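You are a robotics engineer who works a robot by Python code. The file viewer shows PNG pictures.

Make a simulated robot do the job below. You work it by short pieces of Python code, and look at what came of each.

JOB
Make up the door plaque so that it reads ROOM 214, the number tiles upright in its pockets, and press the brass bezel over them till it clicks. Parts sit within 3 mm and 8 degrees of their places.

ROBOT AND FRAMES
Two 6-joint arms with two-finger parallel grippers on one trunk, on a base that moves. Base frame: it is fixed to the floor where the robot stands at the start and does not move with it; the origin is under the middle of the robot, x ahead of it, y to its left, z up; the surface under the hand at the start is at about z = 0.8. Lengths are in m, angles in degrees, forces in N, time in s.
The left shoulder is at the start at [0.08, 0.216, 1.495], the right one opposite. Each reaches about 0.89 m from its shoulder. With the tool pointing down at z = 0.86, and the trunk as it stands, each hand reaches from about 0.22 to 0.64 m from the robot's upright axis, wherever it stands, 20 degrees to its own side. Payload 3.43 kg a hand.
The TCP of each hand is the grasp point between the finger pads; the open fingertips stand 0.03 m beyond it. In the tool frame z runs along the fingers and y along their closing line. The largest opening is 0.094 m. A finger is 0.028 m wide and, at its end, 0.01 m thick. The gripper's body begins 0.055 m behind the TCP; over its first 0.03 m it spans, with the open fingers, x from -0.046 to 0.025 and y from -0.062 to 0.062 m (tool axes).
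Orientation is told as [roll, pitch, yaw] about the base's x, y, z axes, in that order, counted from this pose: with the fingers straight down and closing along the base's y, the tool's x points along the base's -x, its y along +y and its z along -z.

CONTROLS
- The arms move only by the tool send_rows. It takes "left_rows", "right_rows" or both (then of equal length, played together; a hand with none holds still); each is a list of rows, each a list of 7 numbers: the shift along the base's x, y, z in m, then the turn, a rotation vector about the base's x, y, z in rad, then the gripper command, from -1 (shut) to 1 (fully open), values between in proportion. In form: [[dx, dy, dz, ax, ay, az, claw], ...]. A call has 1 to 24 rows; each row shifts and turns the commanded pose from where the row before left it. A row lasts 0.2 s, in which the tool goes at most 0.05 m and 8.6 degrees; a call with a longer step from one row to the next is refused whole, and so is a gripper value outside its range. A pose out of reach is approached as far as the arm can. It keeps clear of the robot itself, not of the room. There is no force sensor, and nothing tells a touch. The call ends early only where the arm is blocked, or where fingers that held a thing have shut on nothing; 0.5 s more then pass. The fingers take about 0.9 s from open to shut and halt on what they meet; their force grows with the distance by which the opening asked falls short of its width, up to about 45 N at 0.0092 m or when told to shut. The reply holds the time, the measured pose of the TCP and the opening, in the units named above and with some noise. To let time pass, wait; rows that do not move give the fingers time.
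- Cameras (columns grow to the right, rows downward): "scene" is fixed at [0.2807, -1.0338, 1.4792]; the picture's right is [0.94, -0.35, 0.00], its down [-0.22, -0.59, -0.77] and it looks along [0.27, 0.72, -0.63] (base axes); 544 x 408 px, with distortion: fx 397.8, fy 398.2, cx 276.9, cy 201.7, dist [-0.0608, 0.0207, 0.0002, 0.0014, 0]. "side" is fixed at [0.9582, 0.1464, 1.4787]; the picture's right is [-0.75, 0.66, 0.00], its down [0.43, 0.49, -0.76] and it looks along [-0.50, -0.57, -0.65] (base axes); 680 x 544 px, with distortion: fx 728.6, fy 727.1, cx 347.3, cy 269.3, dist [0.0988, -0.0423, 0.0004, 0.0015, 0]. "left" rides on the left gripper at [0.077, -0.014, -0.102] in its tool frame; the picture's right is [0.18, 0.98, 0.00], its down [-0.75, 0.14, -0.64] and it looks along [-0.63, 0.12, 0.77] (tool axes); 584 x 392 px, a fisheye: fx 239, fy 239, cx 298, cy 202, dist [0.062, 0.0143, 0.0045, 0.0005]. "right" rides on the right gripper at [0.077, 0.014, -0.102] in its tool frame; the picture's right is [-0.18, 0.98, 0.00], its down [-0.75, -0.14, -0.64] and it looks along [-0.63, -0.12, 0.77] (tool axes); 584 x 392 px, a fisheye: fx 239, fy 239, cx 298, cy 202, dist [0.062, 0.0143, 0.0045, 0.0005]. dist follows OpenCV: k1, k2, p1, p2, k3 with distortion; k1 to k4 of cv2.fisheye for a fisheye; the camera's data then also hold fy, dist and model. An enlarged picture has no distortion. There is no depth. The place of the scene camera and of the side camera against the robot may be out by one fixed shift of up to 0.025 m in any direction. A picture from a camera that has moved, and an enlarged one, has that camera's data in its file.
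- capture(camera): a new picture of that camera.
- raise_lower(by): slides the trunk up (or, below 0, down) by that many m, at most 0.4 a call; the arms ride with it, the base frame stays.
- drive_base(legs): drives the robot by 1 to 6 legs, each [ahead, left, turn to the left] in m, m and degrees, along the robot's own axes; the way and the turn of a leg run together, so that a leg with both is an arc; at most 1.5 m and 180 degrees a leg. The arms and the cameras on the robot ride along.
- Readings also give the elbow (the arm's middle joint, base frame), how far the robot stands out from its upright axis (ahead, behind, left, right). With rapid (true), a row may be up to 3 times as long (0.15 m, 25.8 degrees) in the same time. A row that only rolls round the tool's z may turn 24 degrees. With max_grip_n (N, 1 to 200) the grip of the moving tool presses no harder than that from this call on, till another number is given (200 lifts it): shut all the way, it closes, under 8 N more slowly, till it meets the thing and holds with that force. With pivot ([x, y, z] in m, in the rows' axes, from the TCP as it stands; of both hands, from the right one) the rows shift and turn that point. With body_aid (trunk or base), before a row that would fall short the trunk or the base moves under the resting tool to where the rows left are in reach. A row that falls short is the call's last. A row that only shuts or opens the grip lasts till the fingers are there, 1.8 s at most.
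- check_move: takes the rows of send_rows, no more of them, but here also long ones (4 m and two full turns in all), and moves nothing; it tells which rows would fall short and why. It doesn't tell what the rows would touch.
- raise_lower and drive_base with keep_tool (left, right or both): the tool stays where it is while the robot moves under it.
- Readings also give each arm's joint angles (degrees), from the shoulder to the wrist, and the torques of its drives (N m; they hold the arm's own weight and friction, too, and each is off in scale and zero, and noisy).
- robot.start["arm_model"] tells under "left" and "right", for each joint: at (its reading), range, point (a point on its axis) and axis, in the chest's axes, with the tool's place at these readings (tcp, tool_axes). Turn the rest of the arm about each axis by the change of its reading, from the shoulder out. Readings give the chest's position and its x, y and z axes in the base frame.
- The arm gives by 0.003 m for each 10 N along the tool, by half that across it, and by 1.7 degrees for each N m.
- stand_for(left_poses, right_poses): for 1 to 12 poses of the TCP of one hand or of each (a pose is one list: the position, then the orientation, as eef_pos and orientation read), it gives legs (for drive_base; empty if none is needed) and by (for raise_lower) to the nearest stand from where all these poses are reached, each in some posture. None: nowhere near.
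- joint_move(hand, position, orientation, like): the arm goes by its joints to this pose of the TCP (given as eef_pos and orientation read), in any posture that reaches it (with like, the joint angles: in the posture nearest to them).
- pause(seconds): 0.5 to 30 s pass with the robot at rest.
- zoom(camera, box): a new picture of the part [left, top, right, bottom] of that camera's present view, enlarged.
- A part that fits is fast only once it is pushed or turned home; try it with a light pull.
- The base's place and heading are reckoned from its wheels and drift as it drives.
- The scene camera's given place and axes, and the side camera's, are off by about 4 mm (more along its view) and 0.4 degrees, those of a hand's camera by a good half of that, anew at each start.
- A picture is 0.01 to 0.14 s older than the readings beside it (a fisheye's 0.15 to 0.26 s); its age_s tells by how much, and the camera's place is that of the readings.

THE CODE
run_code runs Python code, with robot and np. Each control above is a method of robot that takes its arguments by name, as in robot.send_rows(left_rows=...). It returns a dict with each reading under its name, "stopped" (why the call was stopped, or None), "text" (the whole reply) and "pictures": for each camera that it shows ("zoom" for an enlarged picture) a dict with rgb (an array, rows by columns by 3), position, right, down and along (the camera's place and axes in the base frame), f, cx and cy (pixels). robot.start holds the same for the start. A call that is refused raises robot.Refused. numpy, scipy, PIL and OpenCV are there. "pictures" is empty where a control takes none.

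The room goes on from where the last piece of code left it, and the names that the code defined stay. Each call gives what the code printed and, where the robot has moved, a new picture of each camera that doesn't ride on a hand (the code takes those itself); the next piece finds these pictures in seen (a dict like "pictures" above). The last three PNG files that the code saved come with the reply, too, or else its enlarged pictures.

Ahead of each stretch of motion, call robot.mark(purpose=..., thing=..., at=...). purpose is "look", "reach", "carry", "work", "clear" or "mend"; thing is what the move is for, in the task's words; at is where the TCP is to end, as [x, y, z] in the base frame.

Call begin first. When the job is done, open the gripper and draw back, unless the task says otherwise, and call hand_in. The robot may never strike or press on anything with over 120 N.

Request:
begin()

```text
The code runs in /workdir/runs/start0.
t: 0.0
left_eef_pos: [0.5902, -0.0435, 1.1446]
left_orientation: [0.0, 0.0, -0.1]
left_finger_gap: 0.0939
left_joint angles: [-26.8, 41.6, 0.0, 73.7, 0.0, -115.2, 26.8]
left_joint torques: [0.47, 19.42, 0.23, 5.72, -0.06, 0.01, 0.06]
left_elbow: [0.3158, 0.0932, 1.2489]
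right_eef_pos: [0.3445, -0.4834, 1.0207]
right_orientation: [0.0, 0.0, 0.0]
right_finger_gap: 0.094
right_joint angles: [45.5, 5.0, 0.0, 107.7, 0.0, -112.8, -45.5]
right_joint torques: [0.11, 8.96, -0.31, 6.15, 0.0, -0.02, 0.0]
right_elbow: [0.1269, -0.2652, 1.1376]
trunk travel left (down, up): [-0.827, 0.013]
robot x, y, heading: [0.0008, 0.0009, 0.0]
stands out: [0.643, 0.332, 0.309, 0.546]
chest position: [-0.0001, -0.0015, 1.4949]
chest axes: [[1.0, 0.0, -0.0002], [0.0, 1.0, 0.0001], [0.0002, -0.0001, 1.0]]
at 0 s; pictures: scene, side
```

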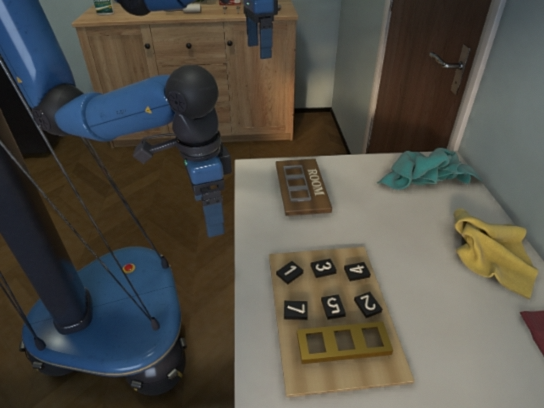

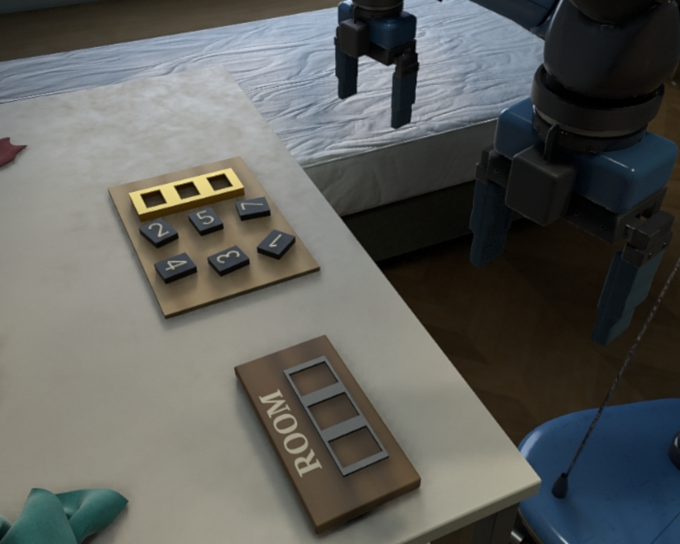

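```python
print(robot.start.keys())
for k,v in robot.start['pictures'].items():
    print(k,{a:(b if a!='rgb' else b.shape) for a,b in v.items()})
print(robot.start['arm_model'])
Z={}
Z['side_plaque']=robot.zoom(camera='side',box=[220,320,440,544])['pictures']['zoom']
Z['side_tray']=robot.zoom(camera='side',box=[100,140,330,330])['pictures']['zoom']
Z['scene_tray']=robot.zoom(camera='scene',box=[260,235,420,400])['pictures']['zoom']
for k,v in Z.items():
    print(k,{a:(b if a!='rgb' else b.shape) for a,b in v.items()})
```

```text
dict_keys(['stopped', 'text', 't', 'left_eef_pos', 'left_orientation', 'left_finger_gap', 'left_joint angles', 'left_joint torques', 'left_elbow', 'right_eef_pos', 'right_orientation', 'right_finger_gap', 'right_joint angles', 'right_joint torques', 'right_elbow', 'trunk travel left (down, up)', 'robot x, y, heading', 'stands out', 'chest position', 'chest axes', 'pictures', 'arm_model'])
scene {'position': array([ 0.2807, -1.0338,  1.4792]), 'right': array([ 0.9376, -0.3476,  0.    ]), 'down': array([-0.2205, -0.5946, -0.7732]), 'along': array([ 0.2688,  0.7249, -0.6342]), 'f': 397.8, 'cx': 276.9, 'cy': 201.7, 'fy': 398.2, 'dist': array([-0.0608,  0.0207,  0.0002,  0.0014,  0.    ]), 'model': 'radial', 'age_s': 0.128, 'rgb': (408, 544, 3)}
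right {'position': array([ 0.2677, -0.4695,  1.1223]), 'right': array([1.834e-01, 9.830e-01, 5.000e-04]), 'down': array([ 0.7541, -0.141 ,  0.6415]), 'along': array([ 0.6307, -0.1174, -0.7671]), 'f': 239.0, 'cx': 298.0, 'cy': 202.0, 'fy': 239.0, 'dist': array([0.062 , 0.0143, 0.0045, 0.0005]), 'model': 'fisheye', 'age_s': 0.175, 'rgb': (392, 584, 3)}
left {'position': array([ 0.5121, -0.0588,  1.2469]), 'right': array([-0.1837,  0.9829, -0.0018]), 'down': array([0.7536, 0.142 , 0.6418]), 'along': array([ 0.6312,  0.1166, -0.7668]), 'f': 239.0, 'cx': 298.0, 'cy': 202.0, 'fy': 239.0, 'dist': array([0.062 , 0.0143, 0.0045, 0.0005]), 'model': 'fisheye', 'age_s': 0.179, 'rgb': (392, 584, 3)}
side {'position': array([0.9582, 0.1464, 1.4787]), 'right': array([-0.7522,  0.6589,  0.    ]), 'down': array([ 0.4301,  0.491 , -0.7575]), 'along': array([-0.4991, -0.5698, -0.6528]), 'f': 728.6, 'cx': 347.3, 'cy': 269.3, 'fy': 727.1, 'dist': array([ 0.0988, -0.0423,  0.0004,  0.0015,  0.    ]), 'model': 'radial', 'age_s': 0.136, 'rgb': (544, 680, 3)}
{'left': {'at': [-26.8, 41.57, 0.0, 73.67, 0.0, -115.17, 26.79], 'range': [[-107.0, 107.0], [-66.0, 124.0], [0.0, 0.0], [2.0, 147.0], [-164.0, 164.0], [-115.0, 115.0], [-172.0, 172.0]], 'point': [[0.0796, 0.2158, 0.1021], [0.0797, 0.2158, 0.0002], [0.1441, 0.1833, -0.0811], [0.3191, 0.0949, -0.2463], [0.4152, 0.0463, -0.2365], [0.5895, -0.0418, -0.1444], [0.5896, -0.0418, -0.2144]], 'axis': [[-0.0002, 0.0001, 1.0], [-0.4509, -0.8926, 0.0], [0.0, 0.0, 0.0], [-0.4509, -0.8926, 0.0], [-0.8073, 0.4078, -0.4266], [-0.4509, -0.8926, -0.0001], [-0.0013, 0.0006, 1.0]], 'slides': [False, False, False, False, False, False, False], 'tcp': [0.5898, -0.0419, -0.3494], 'tool_axes': [[-1.0, 0.0001, -0.0013], [0.0001, 1.0, -0.0006], [0.0013, -0.0006, -1.0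]]}, 'right': {'at': [45.46, 5.04, 0.0, 107.73, 0.0, -112.77, -45.46], 'range': [[-107.0, 107.0], [-66.0, 124.0], [0.0, 0.0], [2.0, 147.0], [-164.0, 164.0], [-115.0, 115.0], [-172.0, 172.0]], 'point': [[0.0796, -0.2154, 0.1021], [0.0797, -0.2155, 0.0003], [0.0864, -0.2223, -0.1081], [0.1279, -0.2645, -0.3575], [0.2037, -0.3415, -0.3523], [0.3433, -0.4834, -0.2686], [0.3433, -0.4834, -0.3386]], 'axis': [[0.0002, -0.0001, -1.0], [-0.7128, -0.7014, -0.0001], [0.0, 0.0, 0.0], [-0.7128, -0.7014, -0.0001], [0.6466, -0.6572, 0.3873], [-0.7128, -0.7013, -0.0001], [0.0003, -0.0002, -1.0]], 'slides': [False, False, False, False, False, False, False], 'tcp': [0.3434, -0.4834, -0.4736], 'tool_axes': [[-1.0, 0.0001, -0.0003], [0.0001, 1.0, -0.0002], [0.0003, -0.0002, -1.0]]}}
side_plaque {'position': array([0.9582, 0.1464, 1.4787]), 'right': array([-0.7522,  0.6589,  0.    ]), 'down': array([ 0.4301,  0.491 , -0.7575]), 'along': array([-0.4991, -0.5698, -0.6528]), 'f': 1797.3, 'cx': 382.4, 'cy': -125.0, 'age_s': 0.136, 'rgb': (545, 680, 3)}
side_tray {'position': array([0.9582, 0.1464, 1.4787]), 'right': array([-0.7522,  0.6589,  0.    ]), 'down': array([ 0.4301,  0.491 , -0.7575]), 'along': array([-0.4991, -0.5698, -0.6528]), 'f': 2091.3, 'cx': 716.4, 'cy': 370.8, 'age_s': 0.136, 'rgb': (545, 680, 3)}
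scene_tray {'position': array([ 0.2807, -1.0338,  1.4792]), 'right': array([ 0.9376, -0.3476,  0.    ]), 'down': array([-0.2205, -0.5946, -0.7732]), 'along': array([ 0.2688,  0.7249, -0.6342]), 'f': 965.5, 'cx': 116.1, 'cy': -80.8, 'age_s': 0.128, 'rgb': (410, 544, 3)}
at 0 s; pictures: 002_zoom.png, 003_zoom.png, 004_zoom.png
```

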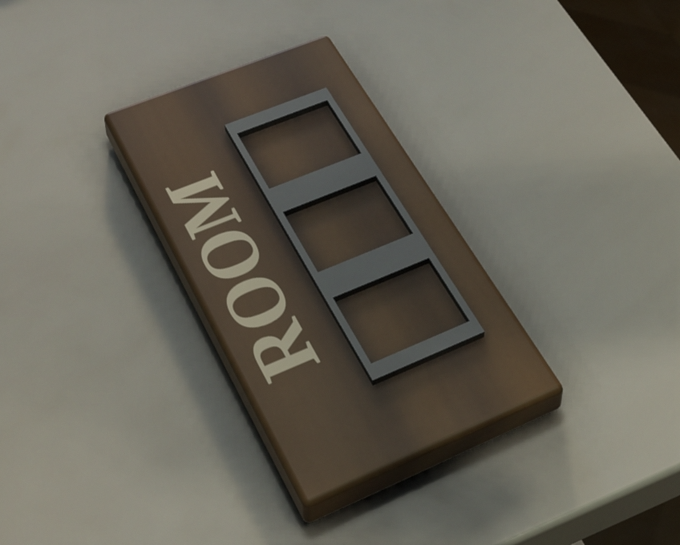

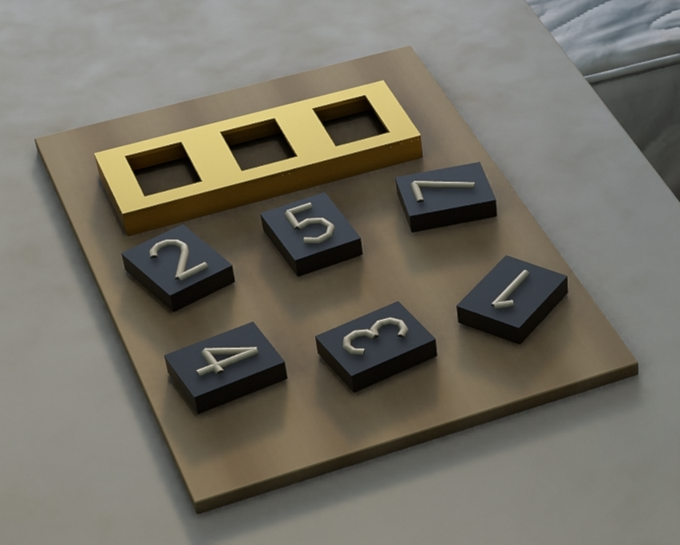

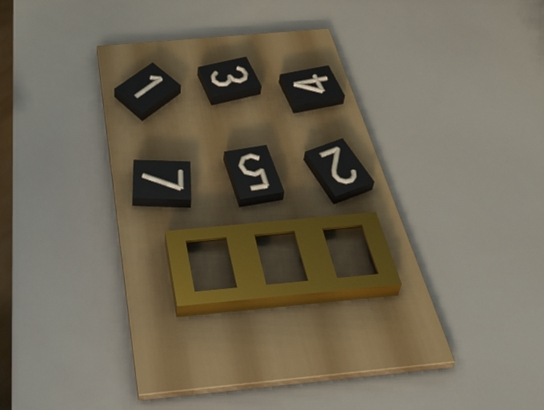

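```python
from PIL import Image
import cv2
def save(p,name,scale=1):
    im=Image.fromarray(p['rgb'] if isinstance(p,dict) else p)
    if scale!=1: im=im.resize((int(im.width*scale),int(im.height*scale)),Image.BICUBIC)
    im.save(name)
Z['L0']=robot.capture(camera='left')['pictures']['left']
Z['R0']=robot.capture(camera='right')['pictures']['right']
Z['scene_plaque']=robot.zoom(camera='scene',box=[258,150,350,222])['pictures']['zoom']
save(Z['L0'],'a.png',1.5);save(Z['R0'],'b.png',1.5);save(Z['scene_plaque'],'c.png',1.5)
```

```text
at 0 s; pictures: a.png, b.png, c.png
```

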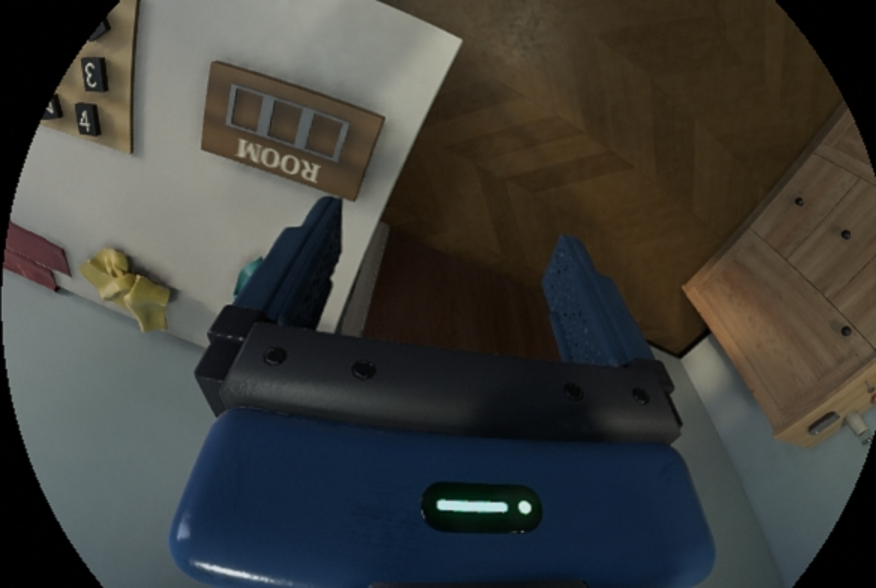

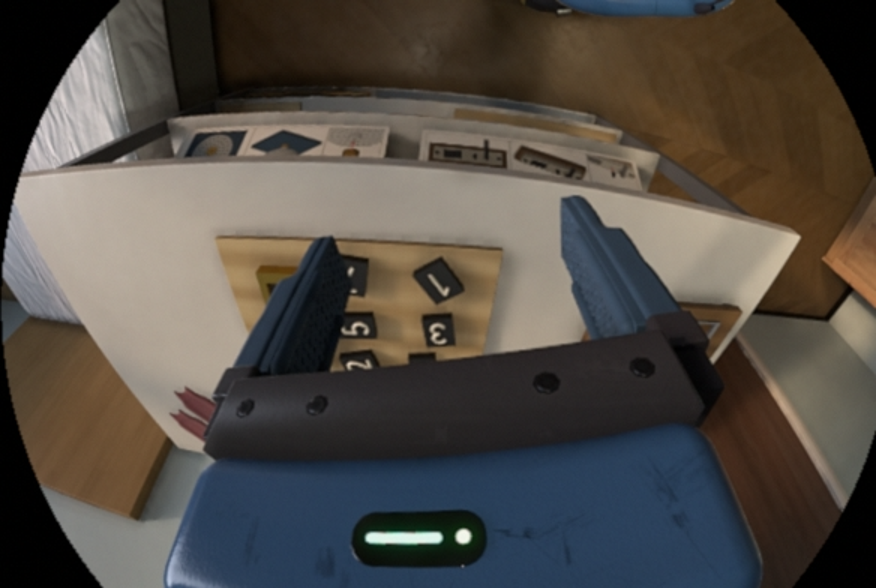

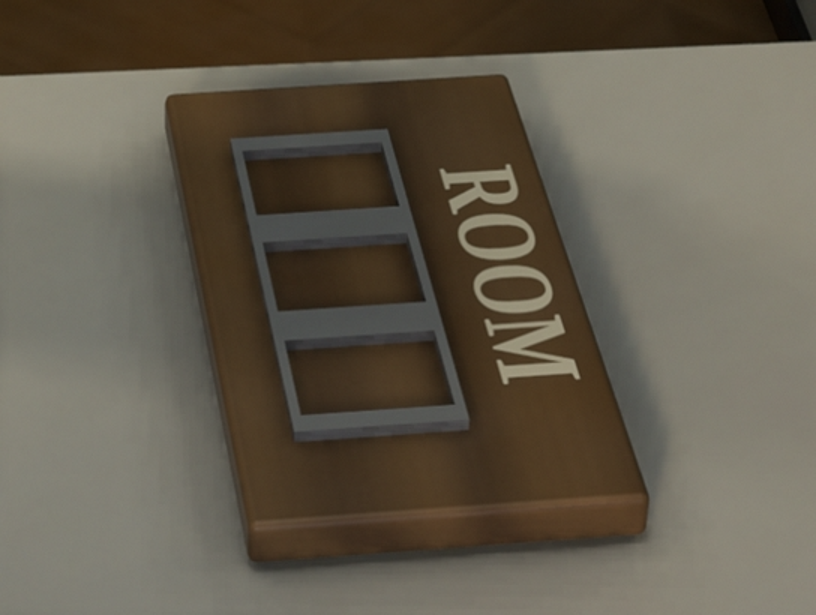

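```python
def ray(p,u,v):
    x=(u-p['cx'])/p['f']; y=(v-p['cy'])/p.get('fy',p['f'])
    if 'dist' in p and p.get('model')=='fisheye':
        k=p['dist']; td=np.hypot(x,y); th=td
        for _ in range(20):
            th=th-(th*(1+k[0]*th**2+k[1]*th**4+k[2]*th**6+k[3]*th**8)-td)/(1+3*k[0]*th**2+5*k[1]*th**4+7*k[2]*th**6+9*k[3]*th**8)
        d=np.array([np.sin(th)*x/td,np.sin(th)*y/td,np.cos(th)])
    elif 'dist' in p and p.get('model')=='radial':
        q=cv2.undistortPoints(np.array([[[x,y]]],float),np.eye(3),np.array(p['dist'],float))[0,0]
        d=np.array([q[0],q[1],1.])
    else: d=np.array([x,y,1.])
    w=d[0]*np.array(p['right'])+d[1]*np.array(p['down'])+d[2]*np.array(p['along'])
    return np.array(p['position'],float),w/np.linalg.norm(w)
def proj(p,X):
    X=np.atleast_2d(X)-np.array(p['position'])
    c=X@np.array([p['right'],p['down'],p['along']]).T
    if p.get('model')=='fisheye':
        k=p['dist']; r=np.hypot(c[:,0],c[:,1]); th=np.arctan2(r,c[:,2])
        td=th*(1+k[0]*th**2+k[1]*th**4+k[2]*th**6+k[3]*th**8)
        x=td*c[:,0]/r;y=td*c[:,1]/r
    else:
        x=c[:,0]/c[:,2];y=c[:,1]/c[:,2]
        if p.get('model')=='radial':
            k1,k2,p1,p2,k3=p['dist'];r2=x*x+y*y;s=1+k1*r2+k2*r2**2+k3*r2**3
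            x,y=x*s+2*p1*x*y+p2*(r2+2*x*x), y*s+p1*(r2+2*y*y)+2*p2*x*y
    return np.stack([x*p['f']+p['cx'],y*p.get('fy',p['f'])+p['cy']],1)
def onz(p,u,v,z):
    o,d=ray(p,u,v); return o+d*(z-o[2])/d[2]
def tri(obs):
    A=np.zeros((3,3));b=np.zeros(3);rs=[ray(*o) for o in obs]
    for o,d in rs:
        M=np.eye(3)-np.outer(d,d);A+=M;b+=M@o
    X=np.linalg.solve(A,b)
    return X,[np.linalg.norm(np.cross(X-o,d)) for o,d in rs]
np.set_printoptions(precision=4,suppress=True,linewidth=150)
Z['side_pk']=robot.zoom(camera='side',box=[260,350,420,478])['pictures']['zoom']
Z['L0_pk']=robot.zoom(camera='left',box=[125,35,270,135])['pictures']['zoom']
Z['R0_tray']=robot.zoom(camera='right',box=[200,150,350,252])['pictures']['zoom']
save(Z['side_pk'],'a.png',1.5);save(Z['L0_pk'],'b.png',1.5);save(Z['R0_tray'],'c.png',1.5)
for k in ['side_pk','L0_pk','R0_tray']:
    print(k,{a:(b if a!='rgb' else b.shape) for a,b in Z[k].items()})
```

```text
side_pk {'position': array([0.9582, 0.1464, 1.4787]), 'right': array([-0.7522,  0.6589,  0.    ]), 'down': array([ 0.4301,  0.491 , -0.7575]), 'along': array([-0.4991, -0.5698, -0.6528]), 'f': 3103.6, 'cx': 371.0, 'cy': -341.1, 'age_s': 0.136, 'rgb': (545, 680, 3)}
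L0_pk {'position': array([ 0.5121, -0.0588,  1.2469]), 'right': array([-0.1837,  0.9829, -0.0018]), 'down': array([0.7536, 0.142 , 0.6418]), 'along': array([ 0.6312,  0.1166, -0.7668]), 'f': 673.9, 'cx': 664.7, 'cy': 709.6, 'age_s': 0.179, 'rgb': (584, 584, 3)}
R0_tray {'position': array([ 0.2677, -0.4695,  1.1223]), 'right': array([0.1834, 0.983 , 0.0005]), 'down': array([ 0.7541, -0.141 ,  0.6415]), 'along': array([ 0.6307, -0.1174, -0.7671]), 'f': 886.7, 'cx': 385.8, 'cy': 296.0, 'age_s': 0.175, 'rgb': (584, 584, 3)}
at 0 s; pictures: a.png, b.png, c.png
```

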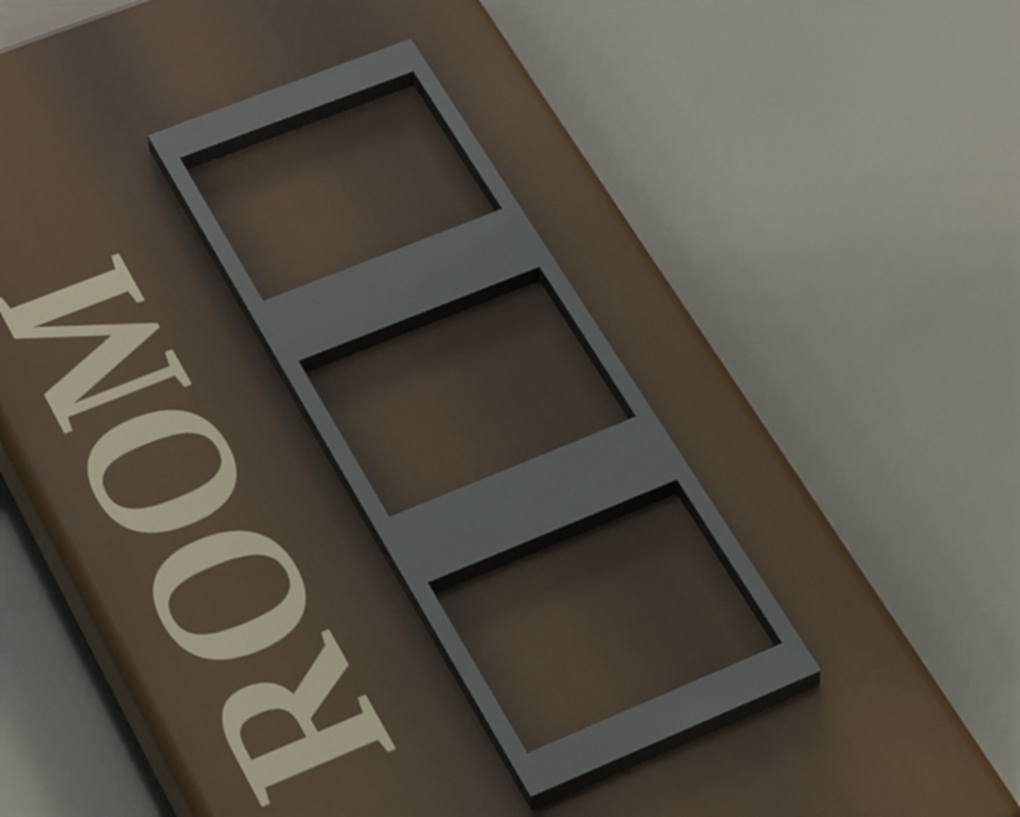

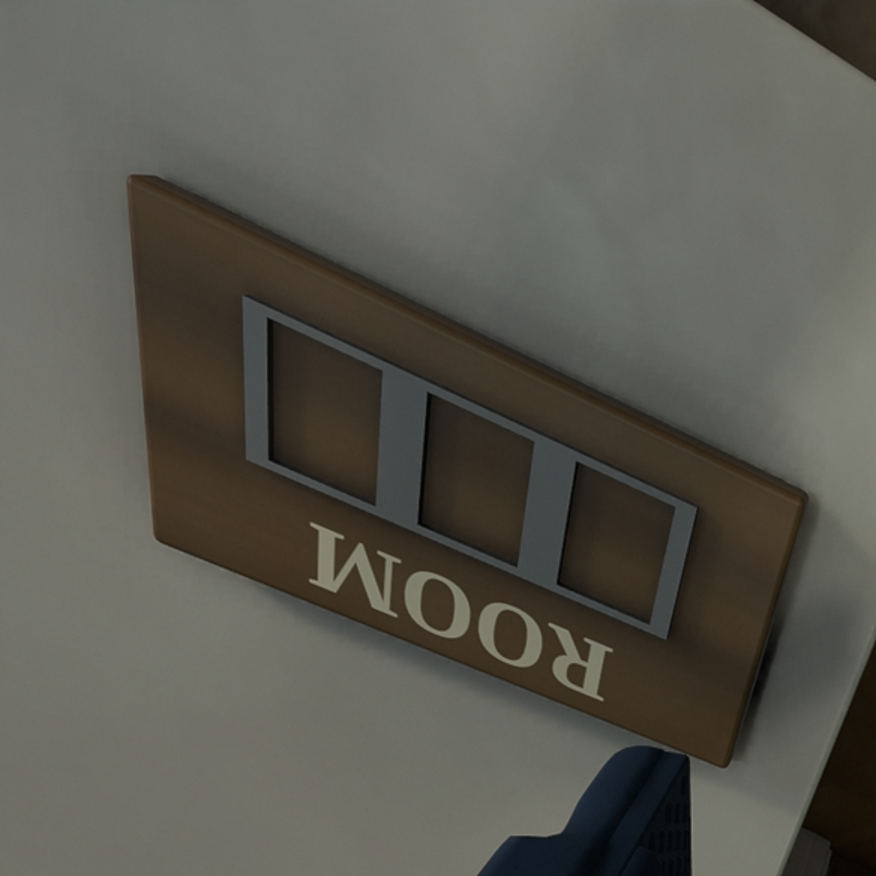

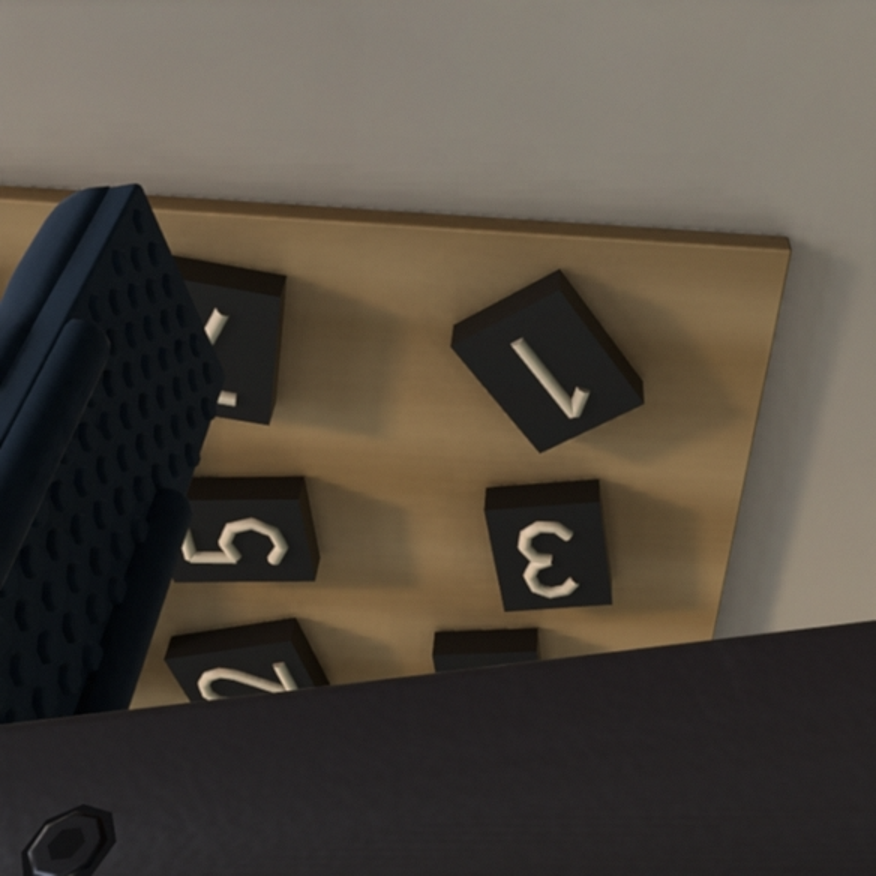

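```python
def S(p,s=1.5): return ((p[0]+0.5)/s-0.5,(p[1]+0.5)/s-0.5)
fr={'side_pk':[(148,136),(412,39),(820,671),(532,797)],'scene_plaque':[(469,421),(294,432),(231,139),(388,129)],'L0_pk':[(246,458),(243,295),(697,508),(667,638)]}
for cams in [('side_pk','scene_plaque'),('side_pk','L0_pk'),('scene_plaque','L0_pk')]:
    print(cams)
    for i in range(4):
        print(tri([(Z[c],*S(fr[c][i])) for c in cams]))
Z['side_t1']=robot.zoom(camera='side',box=[125,195,255,299])['pictures']['zoom']
Z['side_t2']=robot.zoom(camera='side',box=[195,185,325,289])['pictures']['zoom']
Z['side_bz']=robot.zoom(camera='side',box=[122,145,252,249])['pictures']['zoom']
save(Z['side_t1'],'a.png',1.5);save(Z['side_t2'],'b.png',1.5);save(Z['side_bz'],'c.png',1.5)
```

```text
('side_pk', 'scene_plaque')
(array([ 0.6403, -0.3246,  0.8385]), [np.float64(0.002990254824023282), np.float64(0.002990254824023333)])
(array([ 0.589 , -0.3114,  0.8385]), [np.float64(0.0029874900234109322), np.float64(0.0029874900234109257)])
(array([ 0.6273, -0.1611,  0.8386]), [np.float64(0.003603338492535865), np.float64(0.003603338492535728)])
(array([ 0.6786, -0.1738,  0.839 ]), [np.float64(0.0033560977175697147), np.float64(0.0033560977175696493)])
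('side_pk', 'L0_pk')
(array([ 0.633 , -0.3314,  0.8157]), [np.float64(0.009204384564050748), np.float64(0.009204384564050806)])
(array([ 0.5808, -0.3171,  0.8173]), [np.float64(0.008787649614416219), np.float64(0.008787649614416181)])
(array([ 0.6189, -0.1639,  0.8181]), [np.float64(0.008158439374854736), np.float64(0.008158439374854977)])
(array([ 0.6706, -0.1773,  0.8162]), [np.float64(0.008812942223964598), np.float64(0.008812942223964653)])
('scene_plaque', 'L0_pk')
(array([ 0.6342, -0.315 ,  0.8298]), [np.float64(0.0075988981706973), np.float64(0.007598898170697598)])
(array([ 0.5832, -0.3015,  0.8308]), [np.float64(0.00663306266545532), np.float64(0.006633062665455396)])
(array([ 0.6191, -0.1539,  0.8344]), [np.float64(0.0071418048697215325), np.float64(0.007141804869721532)])
(array([ 0.67  , -0.1664,  0.8329]), [np.float64(0.008491464434015442), np.float64(0.008491464434015501)])
at 0 s; pictures: a.png, b.png, c.png
```

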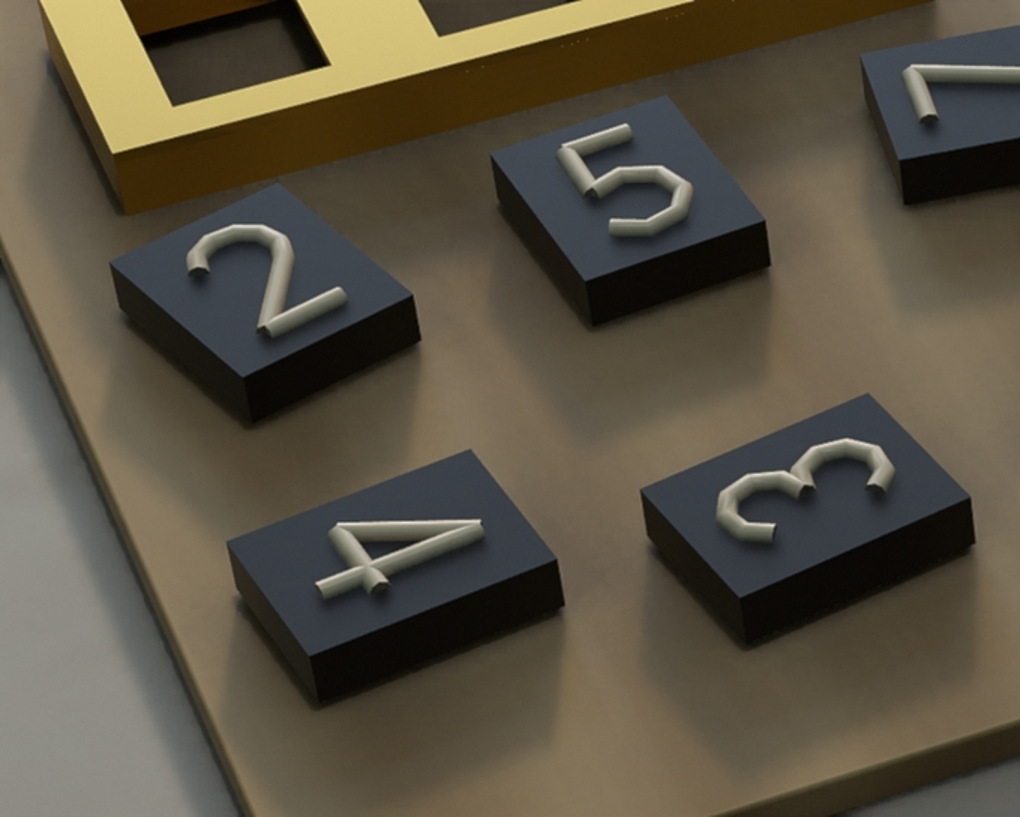

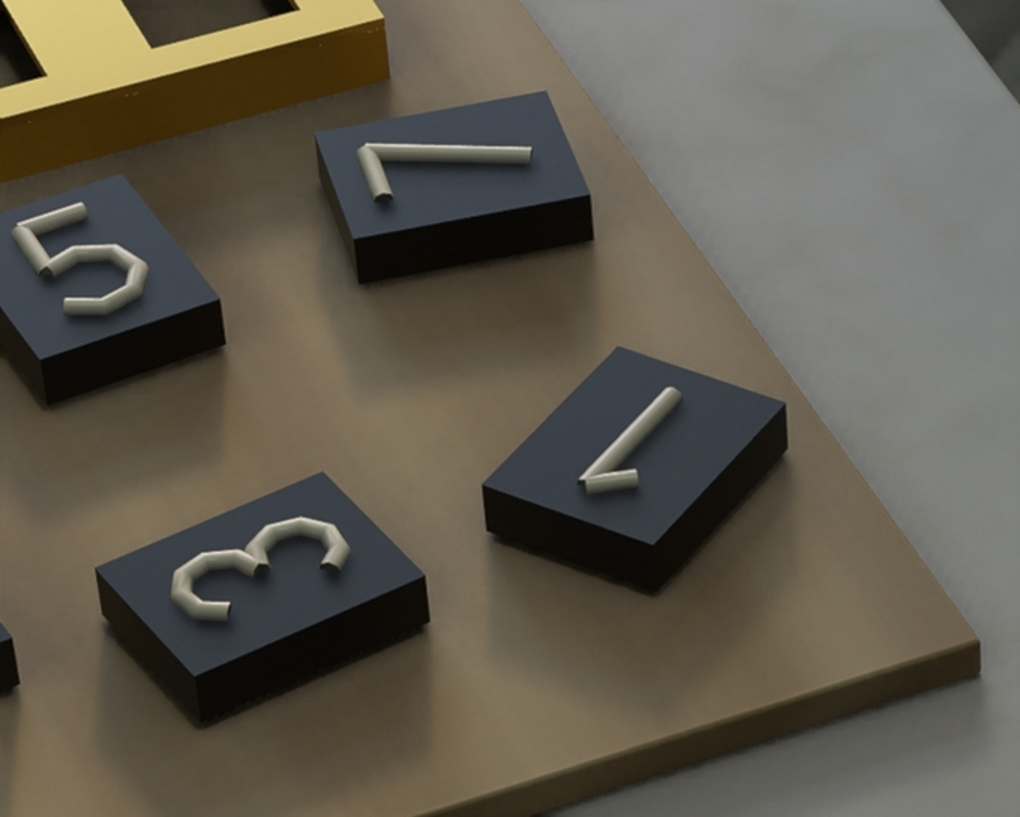

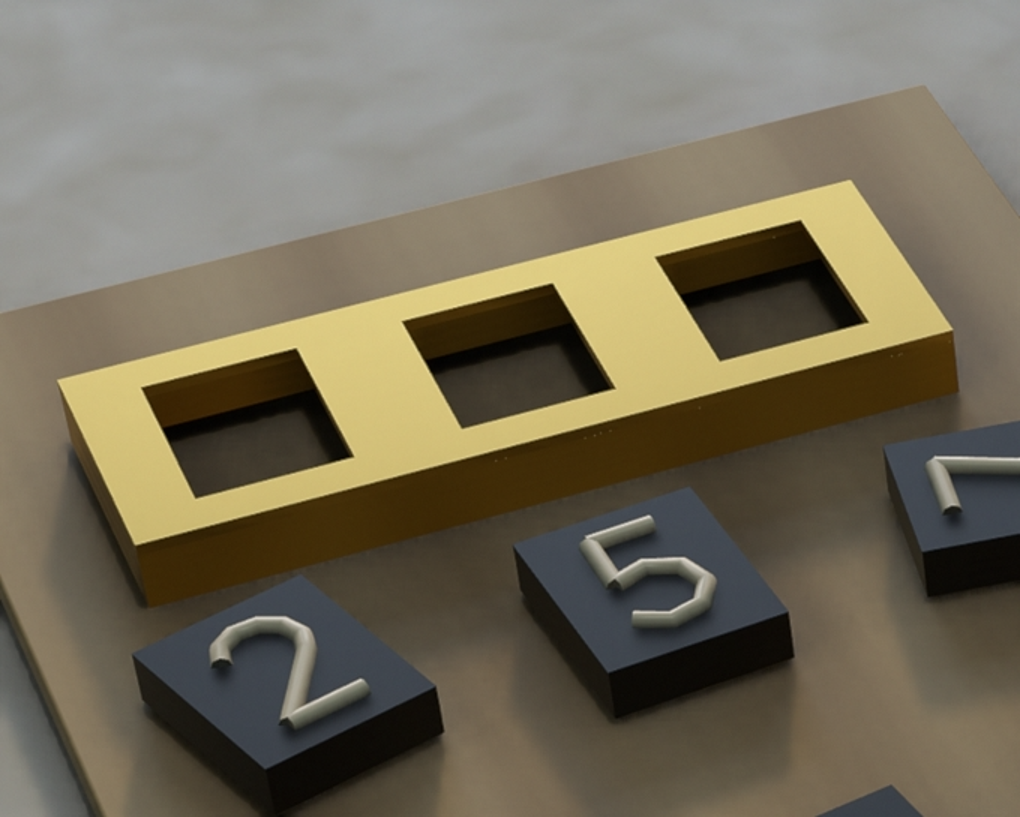

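```python
Z['scene_t']=robot.zoom(camera='scene',box=[272,248,388,335])['pictures']['zoom']
Z['scene_bz']=robot.zoom(camera='scene',box=[280,305,418,405])['pictures']['zoom']
Z['L0_tray']=robot.zoom(camera='left',box=[20,5,120,105])['pictures']['zoom']
save(Z['scene_t'],'a.png',2);save(Z['scene_bz'],'b.png',2);save(Z['L0_tray'],'c.png',1.5)
```

```text
at 0 s; pictures: a.png, b.png, c.png
```

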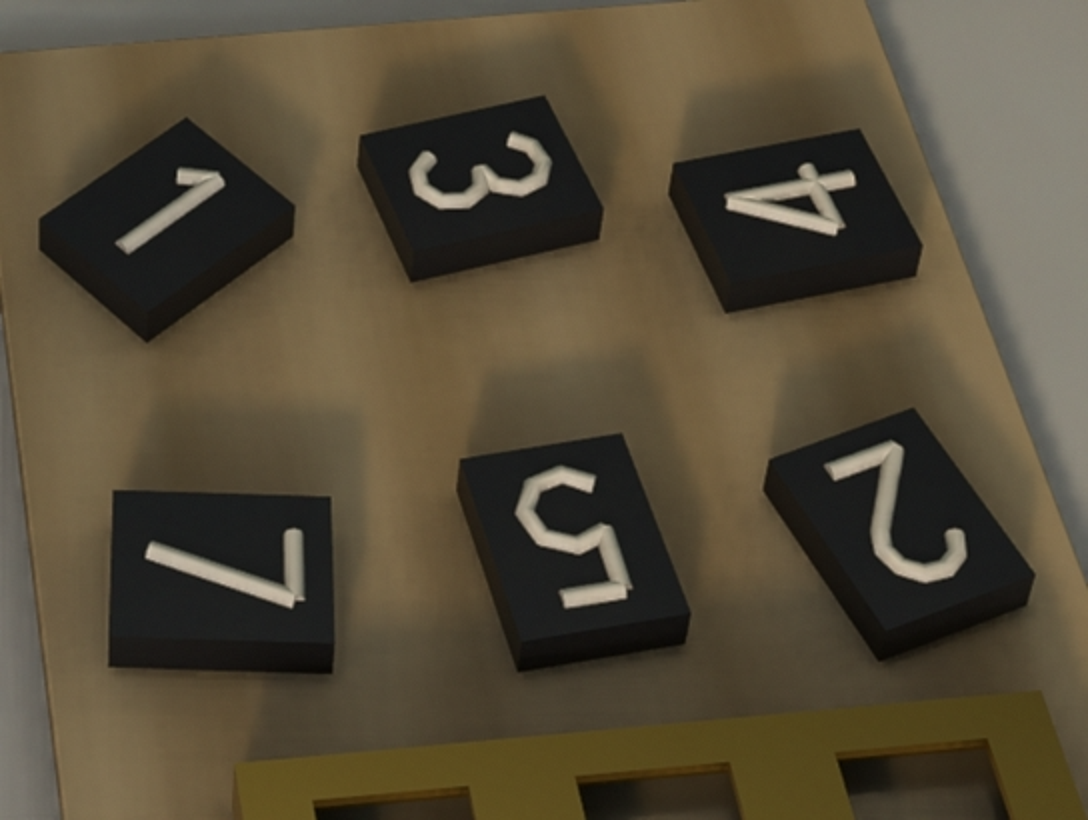

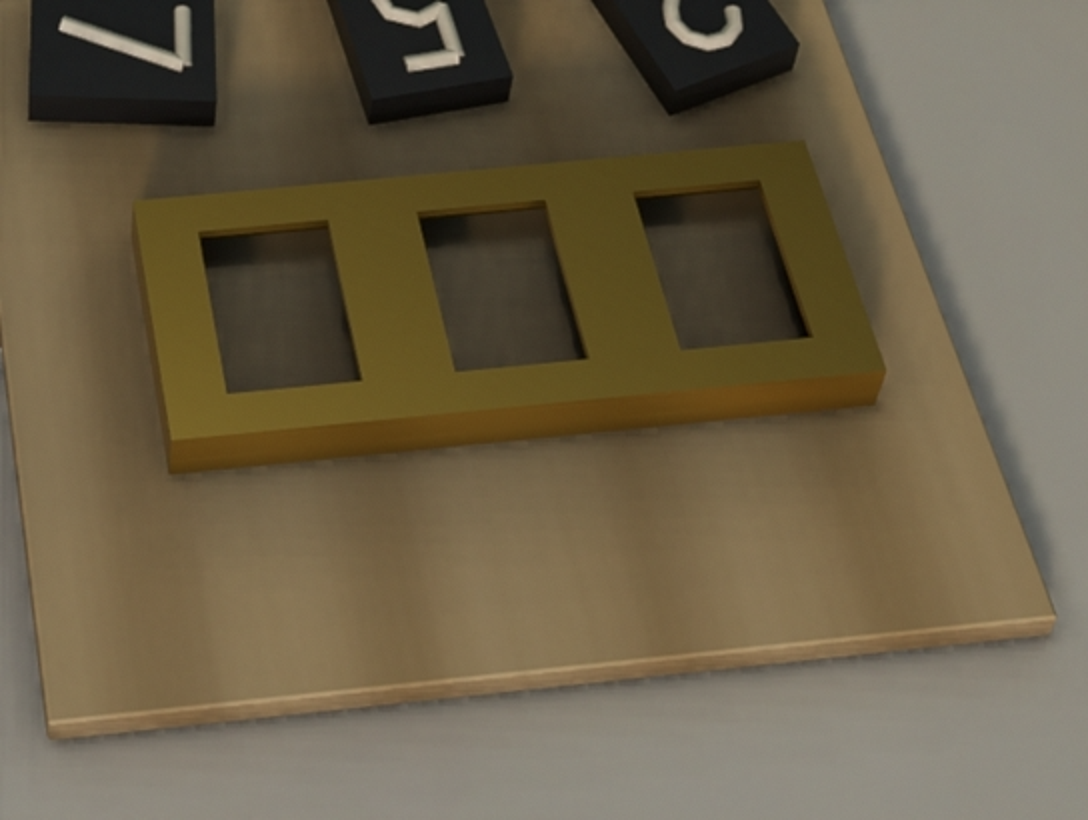

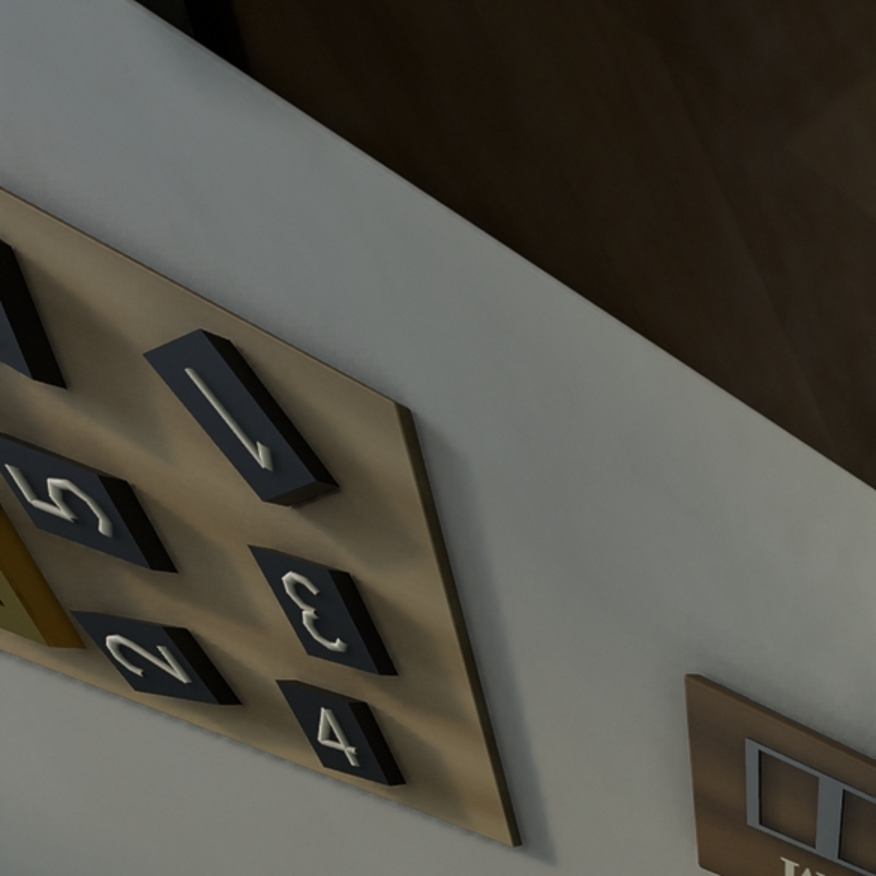

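```python
Z['side_R']=robot.zoom(camera='side',box=[300,10,460,138])['pictures']['zoom']
Z['side_L']=robot.zoom(camera='side',box=[440,160,680,352])['pictures']['zoom']
Z['scene_R']=robot.zoom(camera='scene',box=[150,155,270,245])['pictures']['zoom']
save(Z['side_R'],'a.png',1.5);save(Z['side_L'],'b.png',1.5);save(Z['scene_R'],'c.png',2)
```

```text
at 0 s; pictures: a.png, b.png, c.png
```

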